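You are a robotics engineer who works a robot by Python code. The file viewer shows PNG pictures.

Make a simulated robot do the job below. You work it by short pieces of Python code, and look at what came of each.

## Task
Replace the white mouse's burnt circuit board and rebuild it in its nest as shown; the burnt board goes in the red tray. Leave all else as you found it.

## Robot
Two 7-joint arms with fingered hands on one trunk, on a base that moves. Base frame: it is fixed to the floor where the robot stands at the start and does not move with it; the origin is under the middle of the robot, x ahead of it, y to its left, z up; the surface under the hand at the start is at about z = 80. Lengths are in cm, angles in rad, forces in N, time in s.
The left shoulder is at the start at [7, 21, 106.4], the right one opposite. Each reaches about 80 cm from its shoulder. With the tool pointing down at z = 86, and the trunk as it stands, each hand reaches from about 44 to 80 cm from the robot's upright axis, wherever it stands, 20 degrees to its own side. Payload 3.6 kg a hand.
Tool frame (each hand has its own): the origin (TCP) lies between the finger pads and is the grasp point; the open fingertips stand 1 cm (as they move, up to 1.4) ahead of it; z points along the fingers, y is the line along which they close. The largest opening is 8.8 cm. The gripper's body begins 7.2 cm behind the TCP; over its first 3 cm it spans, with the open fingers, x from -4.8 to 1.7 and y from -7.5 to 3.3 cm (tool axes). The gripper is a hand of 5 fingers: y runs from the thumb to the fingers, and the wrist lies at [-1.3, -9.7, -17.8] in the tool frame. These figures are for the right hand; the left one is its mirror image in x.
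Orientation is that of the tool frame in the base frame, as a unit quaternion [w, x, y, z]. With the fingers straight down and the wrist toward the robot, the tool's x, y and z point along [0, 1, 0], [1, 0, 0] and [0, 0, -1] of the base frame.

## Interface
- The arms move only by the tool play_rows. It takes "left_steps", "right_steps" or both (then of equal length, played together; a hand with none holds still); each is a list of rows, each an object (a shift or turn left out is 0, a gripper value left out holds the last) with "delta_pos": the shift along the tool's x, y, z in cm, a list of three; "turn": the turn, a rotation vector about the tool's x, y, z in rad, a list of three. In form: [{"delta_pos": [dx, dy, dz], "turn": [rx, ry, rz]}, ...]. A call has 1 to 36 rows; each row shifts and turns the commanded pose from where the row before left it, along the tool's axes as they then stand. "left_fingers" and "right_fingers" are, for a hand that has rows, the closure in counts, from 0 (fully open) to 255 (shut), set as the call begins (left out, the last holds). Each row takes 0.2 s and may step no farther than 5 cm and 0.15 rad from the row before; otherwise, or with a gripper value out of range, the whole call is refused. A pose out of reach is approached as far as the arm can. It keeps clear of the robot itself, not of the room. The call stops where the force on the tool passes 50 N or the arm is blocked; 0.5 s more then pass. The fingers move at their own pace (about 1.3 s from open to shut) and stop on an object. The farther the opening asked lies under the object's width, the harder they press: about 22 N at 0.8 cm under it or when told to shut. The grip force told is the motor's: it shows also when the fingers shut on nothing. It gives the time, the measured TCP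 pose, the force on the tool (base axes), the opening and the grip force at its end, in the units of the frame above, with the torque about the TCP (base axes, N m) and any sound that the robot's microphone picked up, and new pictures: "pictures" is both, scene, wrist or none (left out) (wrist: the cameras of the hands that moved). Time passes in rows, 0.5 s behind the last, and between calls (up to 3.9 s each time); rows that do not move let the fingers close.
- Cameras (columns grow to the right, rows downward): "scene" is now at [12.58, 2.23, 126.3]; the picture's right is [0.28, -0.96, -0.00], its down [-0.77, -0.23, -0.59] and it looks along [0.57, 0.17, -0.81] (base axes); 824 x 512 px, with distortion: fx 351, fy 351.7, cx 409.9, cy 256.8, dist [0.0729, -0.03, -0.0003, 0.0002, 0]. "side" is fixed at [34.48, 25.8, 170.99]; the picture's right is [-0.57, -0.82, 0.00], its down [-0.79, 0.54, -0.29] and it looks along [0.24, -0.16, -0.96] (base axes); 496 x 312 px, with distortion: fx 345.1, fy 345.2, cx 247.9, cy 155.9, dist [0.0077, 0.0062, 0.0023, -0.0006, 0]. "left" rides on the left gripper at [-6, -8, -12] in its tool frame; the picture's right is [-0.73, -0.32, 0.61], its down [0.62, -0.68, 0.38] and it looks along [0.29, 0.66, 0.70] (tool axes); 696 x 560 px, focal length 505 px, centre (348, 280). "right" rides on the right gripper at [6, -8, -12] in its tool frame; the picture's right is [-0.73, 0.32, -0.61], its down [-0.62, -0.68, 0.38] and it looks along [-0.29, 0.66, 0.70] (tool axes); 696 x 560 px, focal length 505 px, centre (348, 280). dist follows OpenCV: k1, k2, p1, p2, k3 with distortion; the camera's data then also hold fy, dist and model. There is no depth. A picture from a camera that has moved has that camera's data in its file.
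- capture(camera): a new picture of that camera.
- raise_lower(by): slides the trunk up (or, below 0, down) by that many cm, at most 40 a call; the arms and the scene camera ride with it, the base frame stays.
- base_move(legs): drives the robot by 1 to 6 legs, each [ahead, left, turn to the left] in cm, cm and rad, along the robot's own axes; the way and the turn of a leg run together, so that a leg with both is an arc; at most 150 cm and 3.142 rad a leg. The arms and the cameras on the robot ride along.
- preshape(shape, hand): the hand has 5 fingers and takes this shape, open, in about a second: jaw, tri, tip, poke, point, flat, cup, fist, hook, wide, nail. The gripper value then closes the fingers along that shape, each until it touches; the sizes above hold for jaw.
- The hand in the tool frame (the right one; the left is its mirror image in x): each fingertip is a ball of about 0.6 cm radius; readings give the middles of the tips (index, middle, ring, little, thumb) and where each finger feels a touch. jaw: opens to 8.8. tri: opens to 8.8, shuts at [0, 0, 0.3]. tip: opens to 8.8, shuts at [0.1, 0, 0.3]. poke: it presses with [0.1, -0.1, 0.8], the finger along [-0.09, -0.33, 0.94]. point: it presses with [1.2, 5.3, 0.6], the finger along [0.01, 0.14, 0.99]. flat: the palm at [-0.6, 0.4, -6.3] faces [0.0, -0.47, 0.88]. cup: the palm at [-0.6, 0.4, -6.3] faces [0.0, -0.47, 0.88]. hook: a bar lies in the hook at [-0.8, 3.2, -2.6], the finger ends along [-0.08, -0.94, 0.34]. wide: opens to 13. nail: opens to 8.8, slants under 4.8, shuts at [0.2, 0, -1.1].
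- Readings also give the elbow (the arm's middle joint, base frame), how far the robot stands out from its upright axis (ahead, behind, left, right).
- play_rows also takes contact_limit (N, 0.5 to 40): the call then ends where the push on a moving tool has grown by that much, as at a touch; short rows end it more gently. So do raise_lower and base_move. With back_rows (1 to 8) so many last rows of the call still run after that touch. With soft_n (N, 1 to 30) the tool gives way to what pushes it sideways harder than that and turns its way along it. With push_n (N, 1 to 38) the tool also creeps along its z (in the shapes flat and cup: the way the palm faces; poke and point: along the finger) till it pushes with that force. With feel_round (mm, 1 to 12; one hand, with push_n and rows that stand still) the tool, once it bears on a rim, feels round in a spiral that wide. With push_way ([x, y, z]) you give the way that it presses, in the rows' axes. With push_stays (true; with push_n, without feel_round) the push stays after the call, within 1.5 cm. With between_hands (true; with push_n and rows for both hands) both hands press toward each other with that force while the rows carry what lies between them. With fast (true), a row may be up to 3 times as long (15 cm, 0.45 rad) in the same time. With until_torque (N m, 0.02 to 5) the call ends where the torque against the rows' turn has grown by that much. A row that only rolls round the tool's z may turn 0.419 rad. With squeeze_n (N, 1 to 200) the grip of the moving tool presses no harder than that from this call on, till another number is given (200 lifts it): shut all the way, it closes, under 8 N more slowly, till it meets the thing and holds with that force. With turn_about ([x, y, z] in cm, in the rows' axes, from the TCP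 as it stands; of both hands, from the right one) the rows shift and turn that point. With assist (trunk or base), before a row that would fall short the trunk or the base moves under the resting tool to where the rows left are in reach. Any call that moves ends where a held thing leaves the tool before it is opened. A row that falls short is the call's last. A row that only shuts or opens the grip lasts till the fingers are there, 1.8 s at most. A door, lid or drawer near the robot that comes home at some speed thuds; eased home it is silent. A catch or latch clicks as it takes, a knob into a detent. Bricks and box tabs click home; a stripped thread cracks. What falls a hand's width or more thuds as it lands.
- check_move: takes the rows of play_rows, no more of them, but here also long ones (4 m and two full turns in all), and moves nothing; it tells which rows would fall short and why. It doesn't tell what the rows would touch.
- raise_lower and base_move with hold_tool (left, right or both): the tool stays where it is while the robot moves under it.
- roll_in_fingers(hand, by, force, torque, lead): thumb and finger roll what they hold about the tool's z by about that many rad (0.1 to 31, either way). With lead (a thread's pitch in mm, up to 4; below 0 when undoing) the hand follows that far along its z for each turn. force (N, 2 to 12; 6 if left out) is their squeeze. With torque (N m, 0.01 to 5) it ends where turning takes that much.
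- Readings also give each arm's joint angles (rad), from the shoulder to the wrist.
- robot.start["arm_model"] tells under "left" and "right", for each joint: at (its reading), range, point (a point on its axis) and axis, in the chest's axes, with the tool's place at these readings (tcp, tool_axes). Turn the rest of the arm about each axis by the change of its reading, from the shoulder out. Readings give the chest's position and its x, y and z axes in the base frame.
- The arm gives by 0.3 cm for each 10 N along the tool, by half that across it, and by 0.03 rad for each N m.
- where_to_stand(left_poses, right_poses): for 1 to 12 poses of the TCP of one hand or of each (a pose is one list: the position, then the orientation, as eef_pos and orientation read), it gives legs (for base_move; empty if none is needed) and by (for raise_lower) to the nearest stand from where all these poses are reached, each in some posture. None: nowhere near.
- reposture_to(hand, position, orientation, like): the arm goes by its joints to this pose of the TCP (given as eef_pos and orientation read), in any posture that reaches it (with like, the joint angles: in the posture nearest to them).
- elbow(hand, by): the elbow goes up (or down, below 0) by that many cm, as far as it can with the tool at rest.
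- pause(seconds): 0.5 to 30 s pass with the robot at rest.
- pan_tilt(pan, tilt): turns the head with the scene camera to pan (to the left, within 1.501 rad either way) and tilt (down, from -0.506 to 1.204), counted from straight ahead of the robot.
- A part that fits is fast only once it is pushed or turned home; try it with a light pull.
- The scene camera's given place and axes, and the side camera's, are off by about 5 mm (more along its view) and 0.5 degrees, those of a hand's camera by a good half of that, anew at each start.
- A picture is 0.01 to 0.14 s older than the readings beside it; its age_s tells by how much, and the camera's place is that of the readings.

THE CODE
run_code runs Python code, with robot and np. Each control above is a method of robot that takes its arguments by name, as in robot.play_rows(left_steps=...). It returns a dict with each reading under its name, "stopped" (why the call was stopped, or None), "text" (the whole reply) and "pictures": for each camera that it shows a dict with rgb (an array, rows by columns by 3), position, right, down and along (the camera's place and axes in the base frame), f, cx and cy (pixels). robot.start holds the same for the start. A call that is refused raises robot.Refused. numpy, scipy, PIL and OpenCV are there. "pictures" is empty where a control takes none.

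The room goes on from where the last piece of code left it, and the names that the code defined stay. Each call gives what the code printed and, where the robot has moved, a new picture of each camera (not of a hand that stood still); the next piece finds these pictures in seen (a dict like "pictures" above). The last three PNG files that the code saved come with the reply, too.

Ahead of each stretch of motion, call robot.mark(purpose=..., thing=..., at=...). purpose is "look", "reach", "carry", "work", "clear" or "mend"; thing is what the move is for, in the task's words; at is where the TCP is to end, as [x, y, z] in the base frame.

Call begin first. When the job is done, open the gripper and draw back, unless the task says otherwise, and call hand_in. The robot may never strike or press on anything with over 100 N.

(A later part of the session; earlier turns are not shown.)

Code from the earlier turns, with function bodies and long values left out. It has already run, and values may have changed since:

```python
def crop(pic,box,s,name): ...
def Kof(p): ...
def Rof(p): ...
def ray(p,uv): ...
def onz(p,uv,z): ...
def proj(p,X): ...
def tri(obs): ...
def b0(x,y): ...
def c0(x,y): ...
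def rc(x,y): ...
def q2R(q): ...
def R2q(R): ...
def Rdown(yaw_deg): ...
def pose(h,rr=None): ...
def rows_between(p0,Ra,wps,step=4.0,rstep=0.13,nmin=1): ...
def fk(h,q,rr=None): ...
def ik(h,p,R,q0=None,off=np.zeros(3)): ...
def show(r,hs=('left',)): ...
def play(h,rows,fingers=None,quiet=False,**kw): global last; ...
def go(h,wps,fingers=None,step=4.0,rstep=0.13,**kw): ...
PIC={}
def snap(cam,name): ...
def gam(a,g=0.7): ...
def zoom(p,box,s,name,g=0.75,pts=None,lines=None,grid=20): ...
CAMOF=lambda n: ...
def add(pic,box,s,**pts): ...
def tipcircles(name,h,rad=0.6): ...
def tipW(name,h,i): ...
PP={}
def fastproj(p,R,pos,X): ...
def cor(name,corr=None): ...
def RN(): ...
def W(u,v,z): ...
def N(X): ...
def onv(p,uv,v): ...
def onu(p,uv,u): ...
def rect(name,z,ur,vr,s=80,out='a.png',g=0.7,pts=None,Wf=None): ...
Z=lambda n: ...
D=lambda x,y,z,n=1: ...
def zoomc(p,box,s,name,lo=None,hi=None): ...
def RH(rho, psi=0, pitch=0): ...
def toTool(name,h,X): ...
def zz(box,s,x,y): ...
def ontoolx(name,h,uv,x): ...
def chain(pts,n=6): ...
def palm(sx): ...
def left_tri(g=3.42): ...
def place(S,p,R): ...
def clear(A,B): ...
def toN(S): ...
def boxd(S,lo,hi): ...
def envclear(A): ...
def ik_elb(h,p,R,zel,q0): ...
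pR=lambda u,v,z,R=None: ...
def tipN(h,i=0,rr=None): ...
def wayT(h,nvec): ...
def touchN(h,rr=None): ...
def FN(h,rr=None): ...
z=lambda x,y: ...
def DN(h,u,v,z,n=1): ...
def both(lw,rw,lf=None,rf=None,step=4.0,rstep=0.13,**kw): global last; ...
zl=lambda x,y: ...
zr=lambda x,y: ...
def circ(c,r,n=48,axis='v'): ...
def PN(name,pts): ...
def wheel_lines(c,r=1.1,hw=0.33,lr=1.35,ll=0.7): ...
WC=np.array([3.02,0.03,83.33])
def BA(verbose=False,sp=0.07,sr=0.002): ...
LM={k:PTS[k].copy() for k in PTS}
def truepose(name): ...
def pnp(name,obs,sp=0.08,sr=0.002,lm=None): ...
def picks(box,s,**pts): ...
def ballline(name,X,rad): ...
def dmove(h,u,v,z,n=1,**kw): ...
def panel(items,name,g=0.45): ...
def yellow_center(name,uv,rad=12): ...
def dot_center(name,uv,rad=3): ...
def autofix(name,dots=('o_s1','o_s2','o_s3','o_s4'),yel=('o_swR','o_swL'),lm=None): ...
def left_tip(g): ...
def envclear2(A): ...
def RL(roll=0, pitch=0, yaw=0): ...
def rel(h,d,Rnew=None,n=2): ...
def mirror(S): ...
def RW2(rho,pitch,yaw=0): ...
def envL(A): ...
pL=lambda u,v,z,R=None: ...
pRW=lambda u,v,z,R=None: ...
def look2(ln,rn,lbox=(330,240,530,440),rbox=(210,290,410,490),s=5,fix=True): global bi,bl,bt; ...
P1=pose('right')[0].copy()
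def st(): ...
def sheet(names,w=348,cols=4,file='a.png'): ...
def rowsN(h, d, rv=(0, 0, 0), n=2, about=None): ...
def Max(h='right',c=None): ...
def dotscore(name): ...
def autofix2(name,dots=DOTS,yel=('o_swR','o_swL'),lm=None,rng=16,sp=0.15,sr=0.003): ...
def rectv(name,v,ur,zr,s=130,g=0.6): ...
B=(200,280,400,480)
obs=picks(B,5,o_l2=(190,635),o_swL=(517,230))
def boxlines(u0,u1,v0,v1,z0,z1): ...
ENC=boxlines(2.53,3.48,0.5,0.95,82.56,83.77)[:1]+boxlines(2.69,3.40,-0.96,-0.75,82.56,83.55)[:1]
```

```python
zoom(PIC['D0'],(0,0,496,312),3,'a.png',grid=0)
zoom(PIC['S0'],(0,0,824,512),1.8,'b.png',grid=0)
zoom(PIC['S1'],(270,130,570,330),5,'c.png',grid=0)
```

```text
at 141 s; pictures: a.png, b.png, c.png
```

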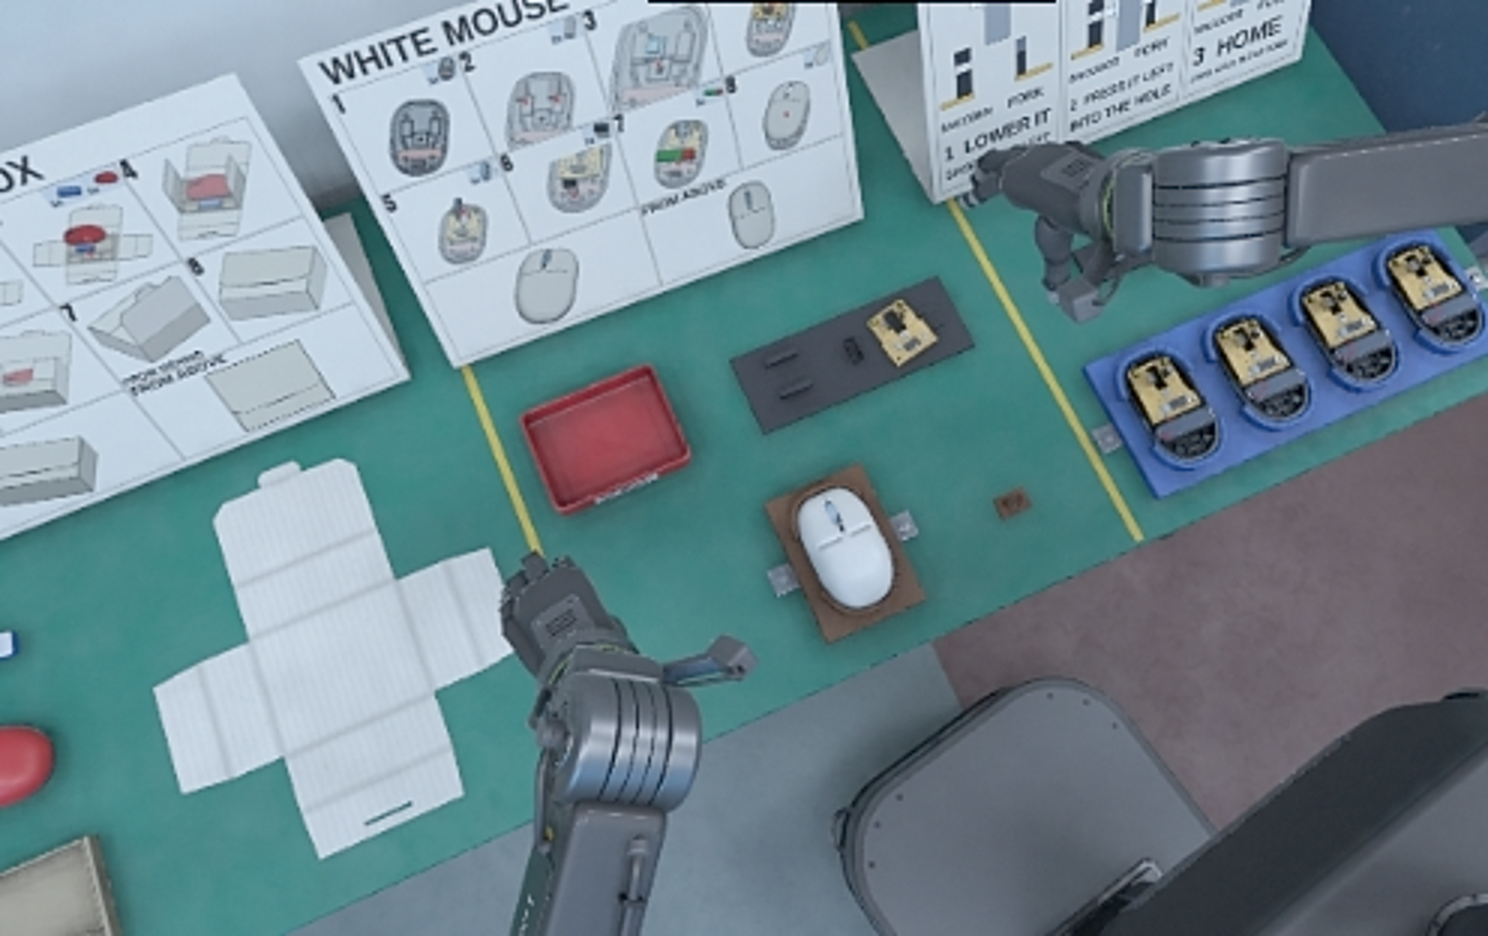

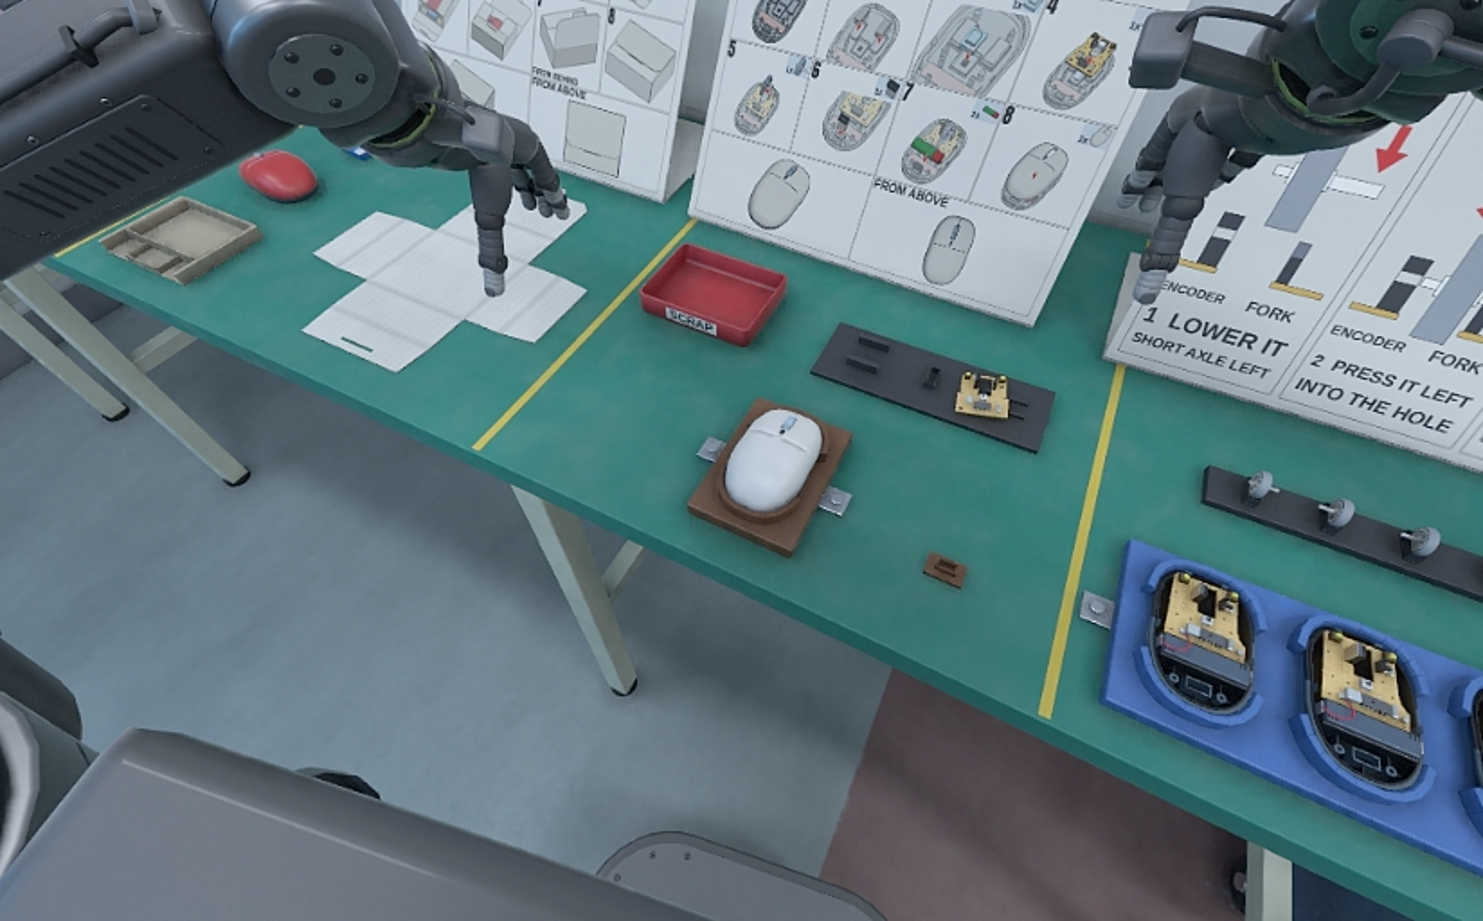

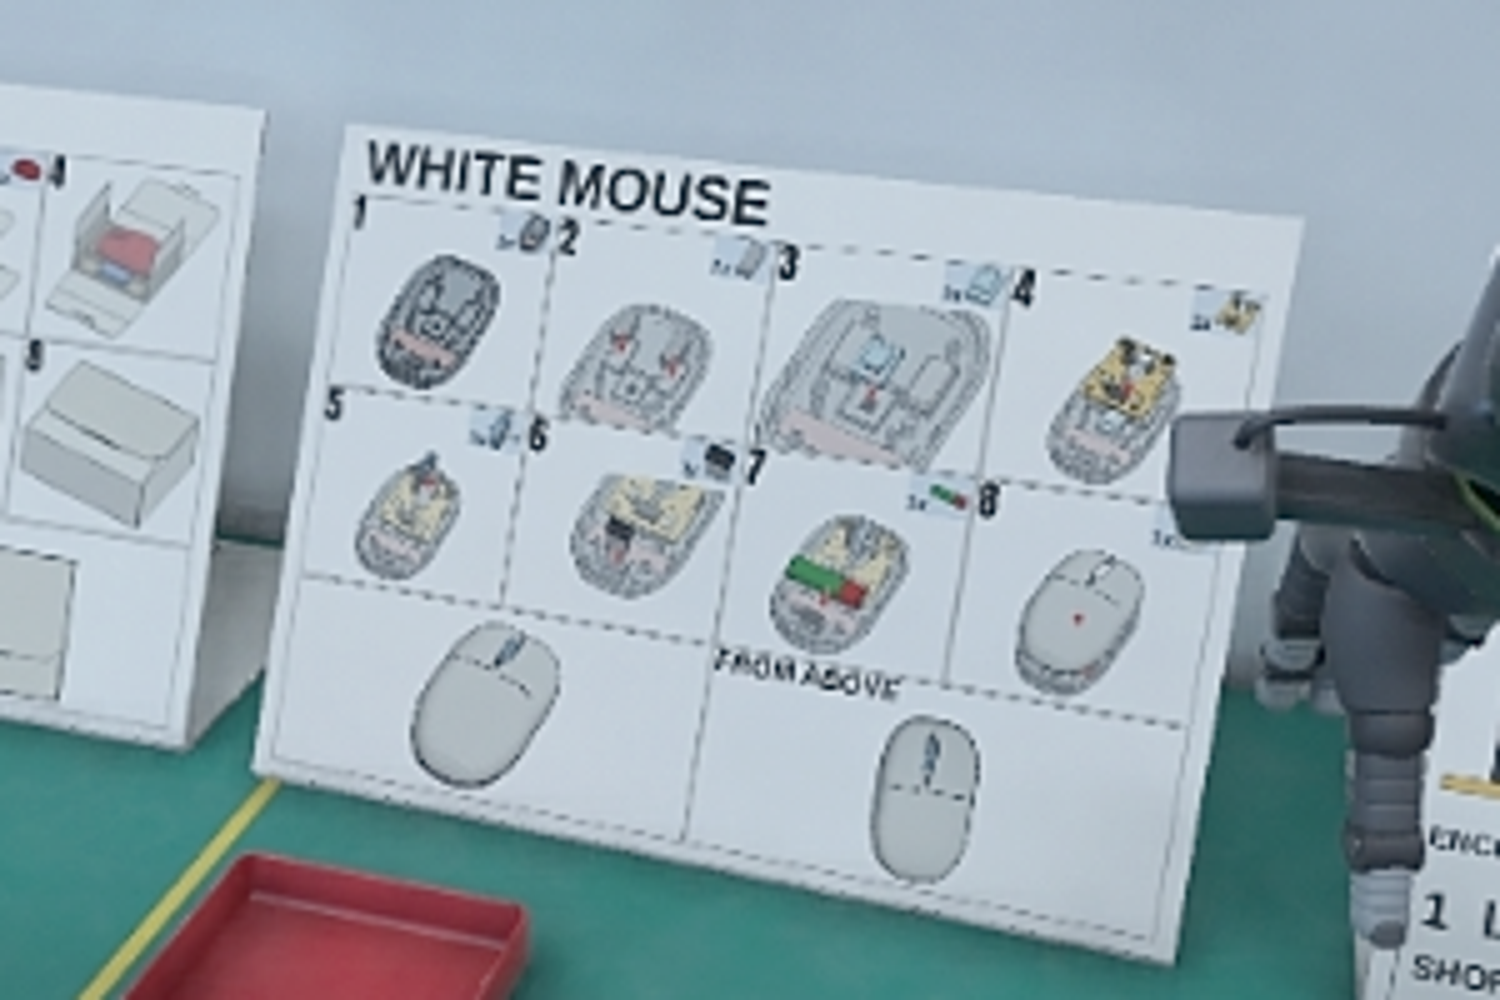

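```python
play('right',Z(2)+DN('right',0,-0.3,0,3)+Z(1),fingers=255,squeeze_n=200)
st();print('M',Max(),touchN('left'))
snap('left','L48');snap('right','R47')
zoom(PIC['L48'],(330,240,530,440),5,'a.png');zoom(PIC['R47'],(200,280,400,480),5,'b.png')
```

```text
right pos [47.2, 7.23, 83.79] yaw -5.5 z [-0.074, 0.486, -0.871] F [7.3, 33.7, 4.9] T [0.01, -0.04, 0.43] gap 0.81 grip 21.9 tip
   tips [[0.4, 1.25, 0.45], [-0.72, -0.1, -4.81], [-2.01, -0.53, -5.57], [-3.02, -0.4, -5.87], [0.16, -1.01, 0.13]] q [1.529, 0.424, -1.73, 2.002, -2.328, 1.122, -1.059]
   t 143.2 stopped None | left_still pressing with: 12 | left_touch: [[0.15, -0.82, 0.38], -, -, -, -] | right_touch: [[0.19, 1.39, 0.0], -, -, -, [-0.03, -0.73, 0.23]] | right joints allow a turn about the tool's z of: [2.269, -2.967]
R [ 0.8 34.5  4.9] [(0, [4.09, 0.3, 83.69], [0.22, -0.38, 0.27]), (4, [1.96, 0.01, 83.68], [0.26, -0.09, -0.21])] [ 3.87  0.68 83.42] [ 1.7   0.11 83.89] [-0.19 -0.66  0.  ]
L [-0.44, -0.76, -0.16] [ 0.3  0.7 10.8] [ 2.62  1.5  83.03]
M [-14.3  -1.9  32.7] [(0, [1.88, 1.65, 82.52], [0.11, 0.14, -0.78])]
at 143 s; pictures: scene, side, a.png, b.png
```

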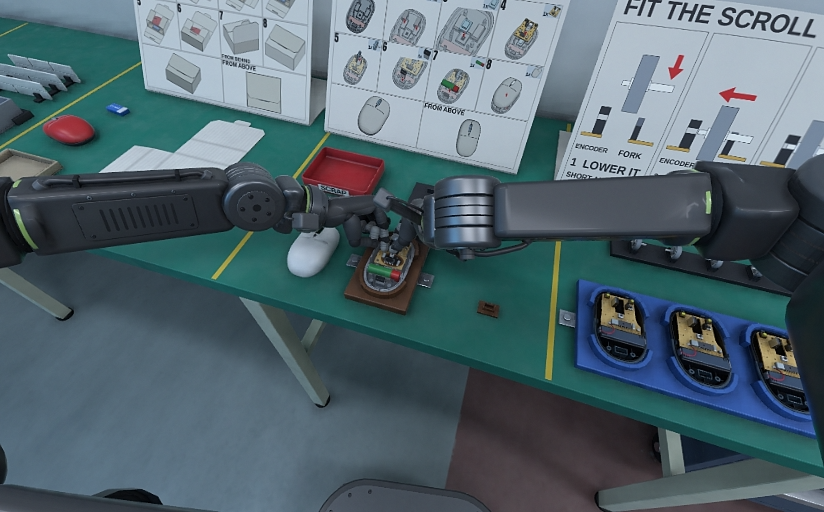

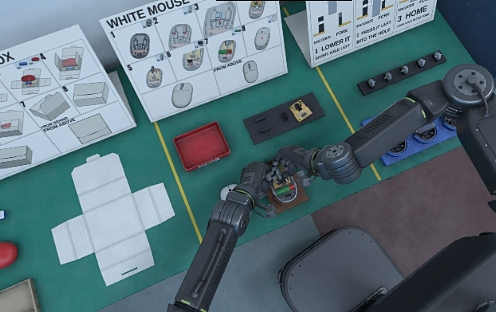

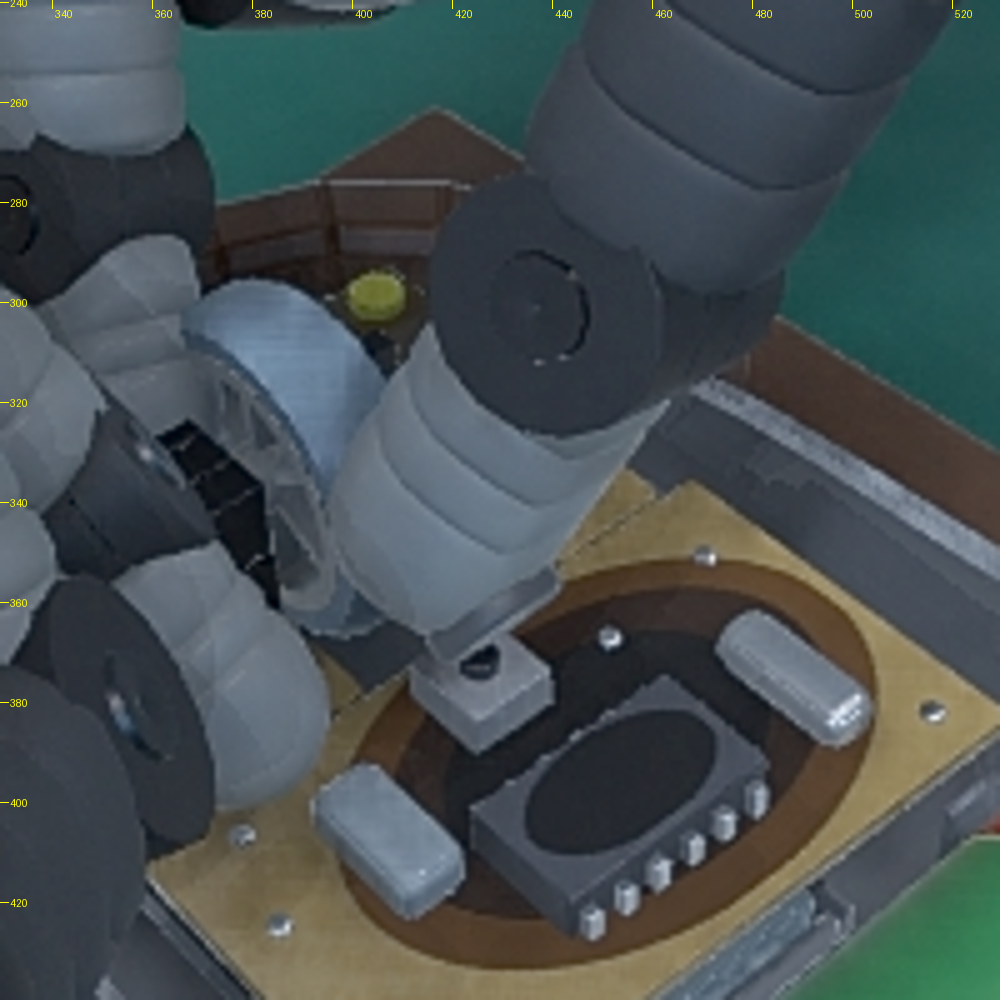

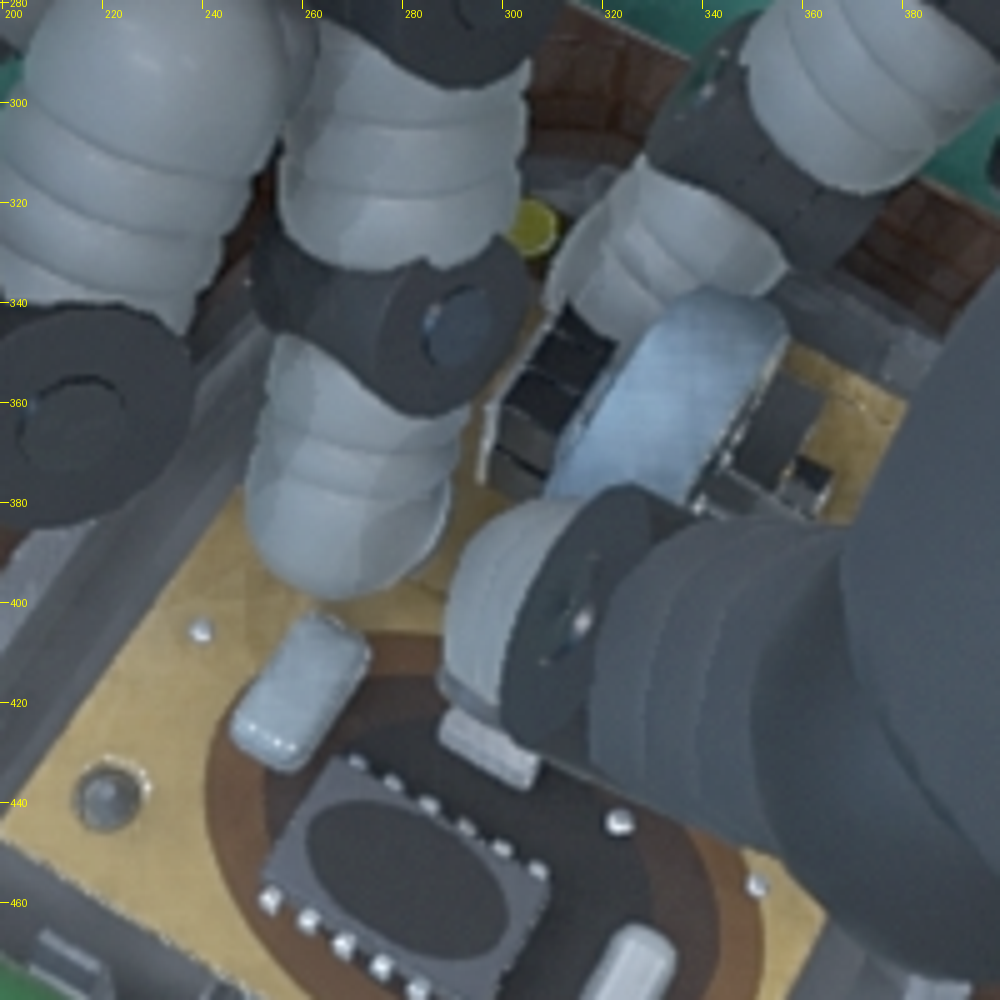

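```python
play('right',rowsN('right',(0.0,0.65,0.0),(0,0,12),2,about=(3.02,0.35,83.6))+Z(1))
st();print('M',Max(),touchN('left'))
snap('left','L49');snap('right','R48')
zoom(PIC['L49'],(330,240,530,440),5,'a.png');zoom(PIC['R48'],(200,280,400,480),5,'b.png')
```

```text
right pos [47.36, 7.17, 83.93] yaw 5.7 z [-0.171, 0.46, -0.871] F [1.6, 19.9, 4.1] T [0.02, 0.0, 0.22] gap 0.74 grip 21.8 tip
   tips [[0.21, 1.09, 0.37], [-0.72, -0.1, -4.81], [-2.01, -0.53, -5.57], [-3.02, -0.4, -5.87], [0.34, -1.04, 0.23]] q [1.545, 0.454, -1.742, 1.95, -2.218, 0.956, -1.312]
   t 144.3 stopped None | left_still pressing with: 12 | left_touch: [[0.11, -0.86, 0.42], -, -, -, -] | right_touch: [[0.07, 1.18, 0.02], -, -, -, [0.1, -0.73, 0.33]] | right joints allow a turn about the tool's z of: [2.094, -2.443]
R [-2.2 19.8  4.1] [(0, [3.99, 0.37, 83.78], [0.2, -0.24, 0.23]), (4, [2.09, -0.01, 83.79], [0.31, -0.08, -0.24])] [ 3.79  0.61 83.55] [ 1.78  0.07 84.04] [-0.02 -0.69  0.14]
L [-0.44, -0.94, -0.23] [ 2.2  4.2 12.6] [ 2.69  1.42 83.02]
M [-10.2  -0.4  19.2] [(0, [1.89, 1.53, 82.5], [0.21, 0.0, -0.83])]
at 144 s; pictures: scene, right, side, a.png, b.png
```

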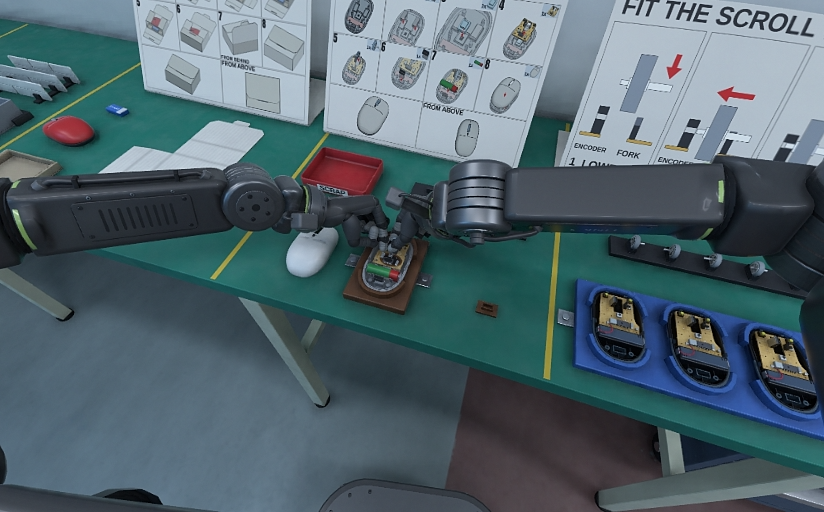

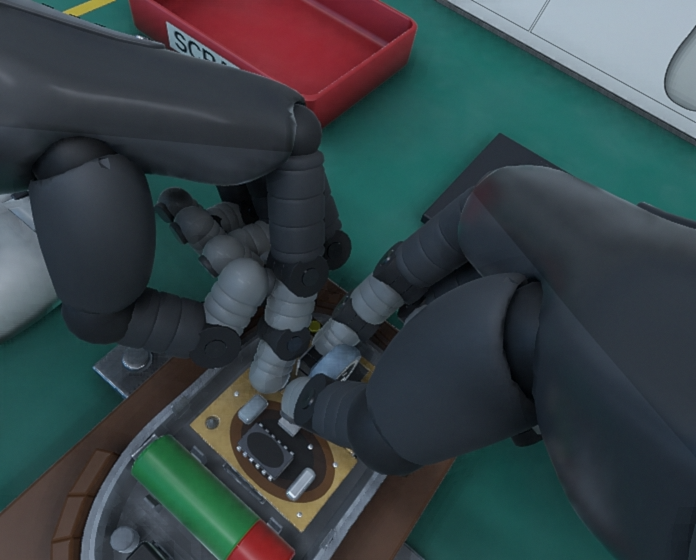

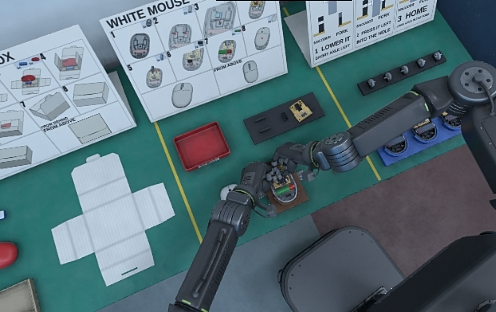

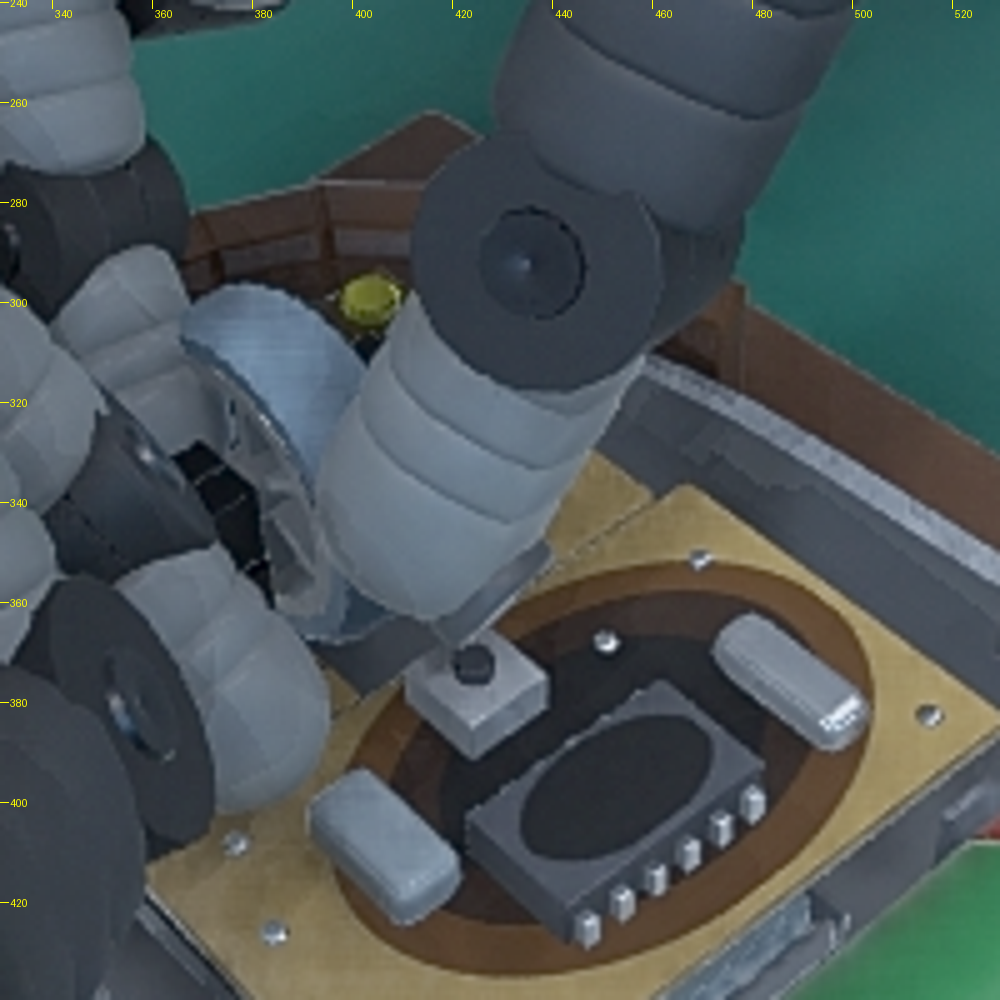

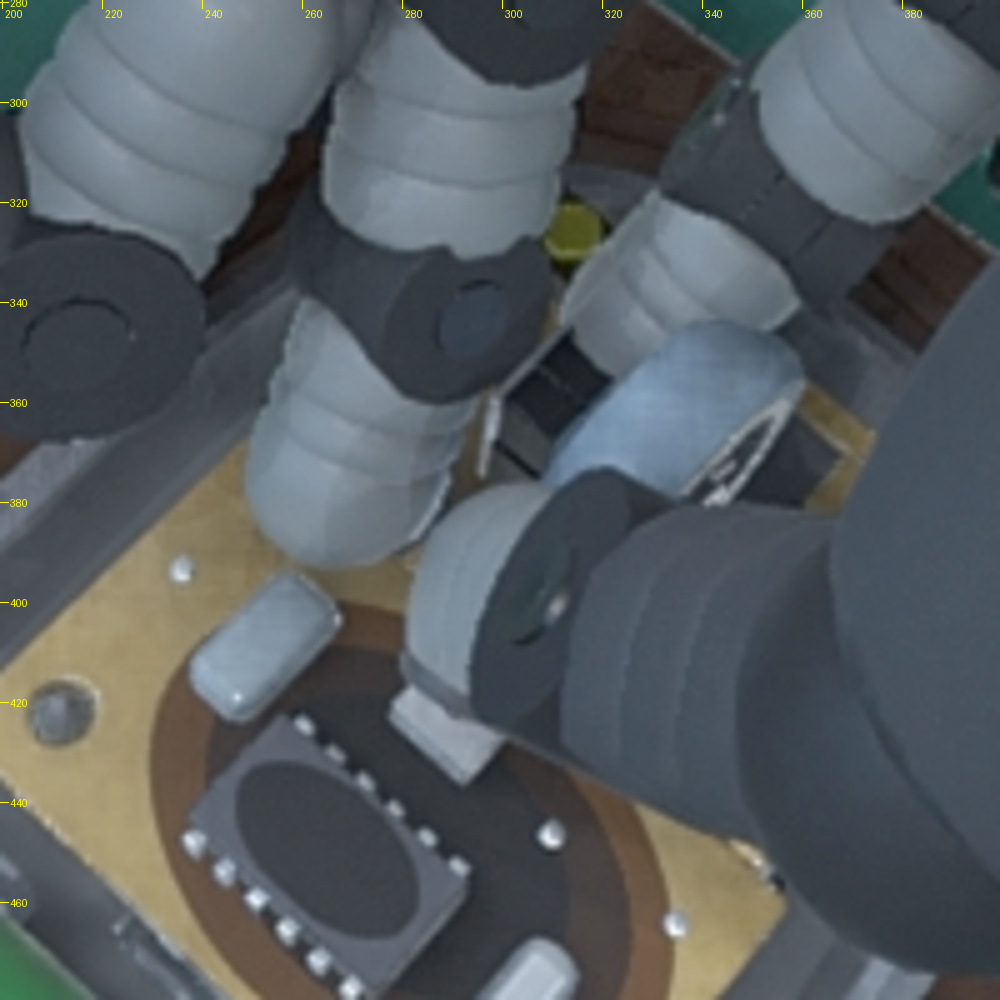

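```python
B=(200,280,400,480)
def refine(name,obs):
    o={}
    for k,uv in obs.items():
        c=dot_center(name,uv) if k.startswith(('o_s1','o_s2','o_s3','o_s4','o_l')) else None
        o[k]=np.array(uv) if c is None else c
    return o
print(pnp('R48',refine('R48',picks(B,5,o_l3=(181,570),o_pinL=(62,712),o_s2=(552,834),o_s4=(677,924),o_swL=(573,230))),sp=0.2,sr=0.01))
print(pnp('R47',refine('R47',picks(B,5,o_l3=(201,631),o_pinL=(108,797),o_s2=(620,822),o_s4=(757,885),o_swL=(528,228))),sp=0.2,sr=0.01))
zoom(PIC['R48'],(270,310,390,430),9,'a.png',lines=[PN('R48',l) for l in wheel_lines(WC,1.08,0.32)+ENC])
zoom(PIC['R47'],(270,310,390,430),9,'b.png',lines=[PN('R47',l) for l in wheel_lines(WC,1.08,0.32)+ENC])
B=(330,240,530,440)
print(pnp('L49',refine('L49',picks(B,5,o_l2=(235,845),o_l3=(275,933),o_s2=(605,641),o_s4=(700,560),o_s3=(930,715),o_swR=(373,298))),sp=0.2,sr=0.01))
zoom(PIC['L49'],(340,270,460,390),9,'c.png',lines=[PN('L49',l) for l in wheel_lines(WC,1.08,0.32)+ENC])
```

```text
{'o_l3': [0.0, -0.1], 'o_pinL': [-0.3, 0.1], 'o_s2': [0.3, -0.3], 'o_s4': [0.1, 0.0], 'o_swL': [-0.1, 0.3]}
{'o_l3': [0.1, 0.1], 'o_pinL': [-0.0, -0.1], 'o_s2': [0.2, -0.2], 'o_s4': [0.0, 0.2], 'o_swL': [-0.3, -0.0]}
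{'o_l2': [-0.1, -0.1], 'o_l3': [0.5, -0.0], 'o_s2': [-0.2, 0.2], 'o_s4': [0.5, 0.1], 'o_s3': [-0.1, -0.0], 'o_swR': [-0.6, -0.1]}
at 144 s; pictures: a.png, b.png, c.png
```

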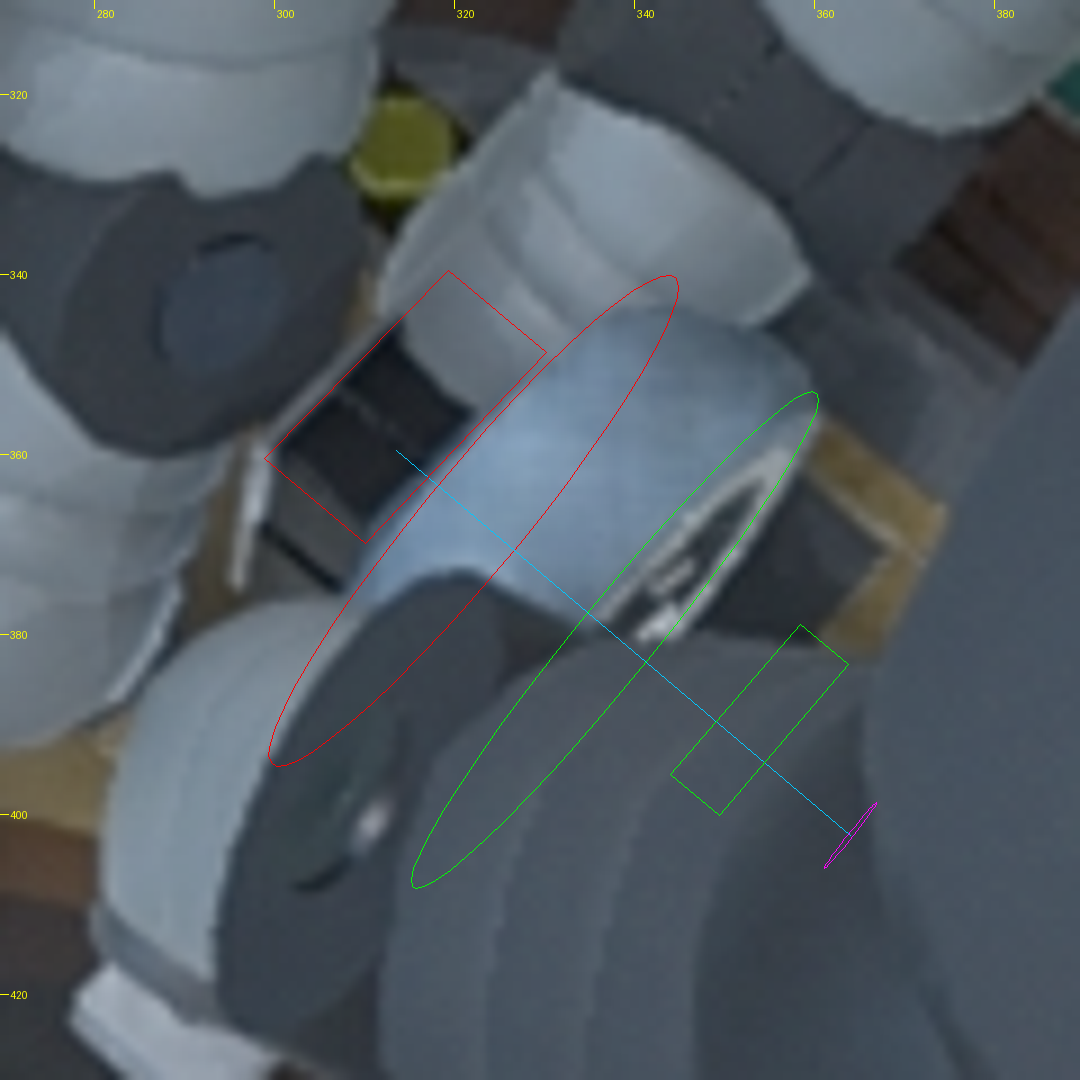

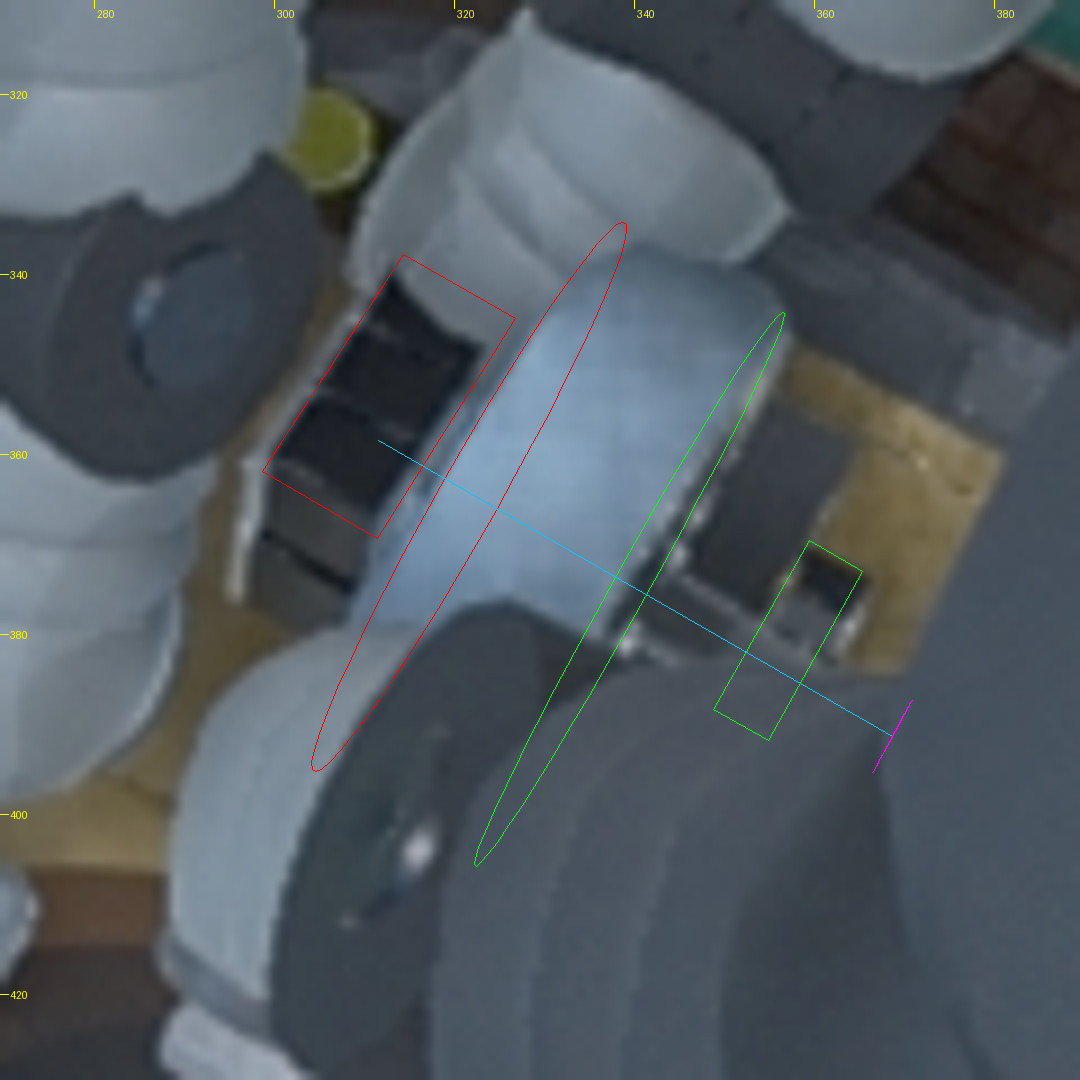

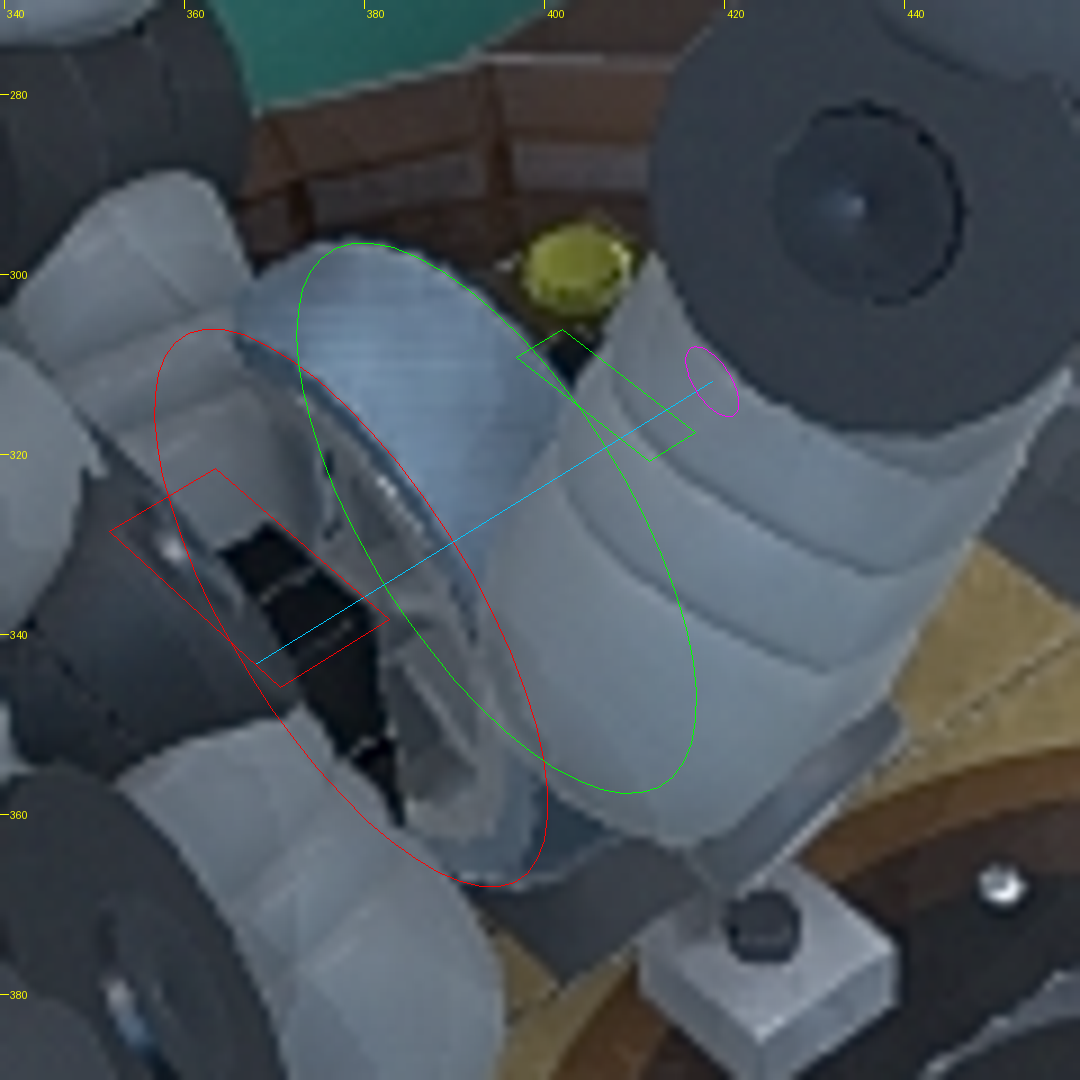

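```python
robot.mark(purpose="work",thing="pull the scroll wheel out of the encoder",at=[float(x) for x in pose('right')[0]+np.array([0,0,0.3])])
play('left',Z(2),push_n=20,push_way=wayT('left',[0,0,-1]),push_stays=True,quiet=True)
print(FN('left').round(1),touchN('left'))
play('right',DN('right',0,0.1,0.65,3))
st();print('M',Max(),touchN('left'))
snap('left','L50');snap('right','R49')
zoom(PIC['L50'],(330,240,530,440),5,'a.png');zoom(PIC['R49'],(200,280,400,480),5,'b.png')
```

```text
[ 3.2  2.8 16.6] [(0, [1.91, 1.51, 82.57], [0.21, -0.04, -0.77])]
right pos [47.39, 7.21, 83.94] yaw 5.5 z [-0.17, 0.46, -0.871] F [1.6, 17.3, -5.6] T [-0.06, 0.05, 0.13] gap 0.73 grip 22.5 tip
   tips [[0.21, 1.09, 0.37], [-0.72, -0.1, -4.81], [-2.01, -0.53, -5.57], [-3.02, -0.4, -5.87], [0.29, -0.9, 0.21]] q [1.55, 0.45, -1.738, 1.95, -2.206, 0.962, -1.314]
   t 146.6 stopped None | left_still pressing with: 20 | left_touch: [[0.02, -1.02, 0.29], -, -, -, -] | right_touch: [[0.11, 1.01, -0.05], -, -, -, [0.19, -0.57, 0.36]] | right joints allow a turn about the tool's z of: [1.92, -2.443]
R [-1.7 17.3 -5.6] [(0, [3.86, 0.37, 83.89], [0.05, -0.29, 0.33]), (4, [2.24, 0.17, 83.8], [0.29, 0.07, -0.22])] [ 3.81  0.66 83.56] [ 1.95  0.1  84.02] [ 0.   -0.64  0.15]
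L [-0.44, -0.88, -0.28] [ 2.5  2.3 20.3] [ 2.7   1.28 82.89]
M [-17.3   2.1  11.1] [(0, [1.73, 1.45, 82.5], [-0.02, 0.05, -0.74])]
at 147 s; pictures: scene, side, a.png, b.png
```

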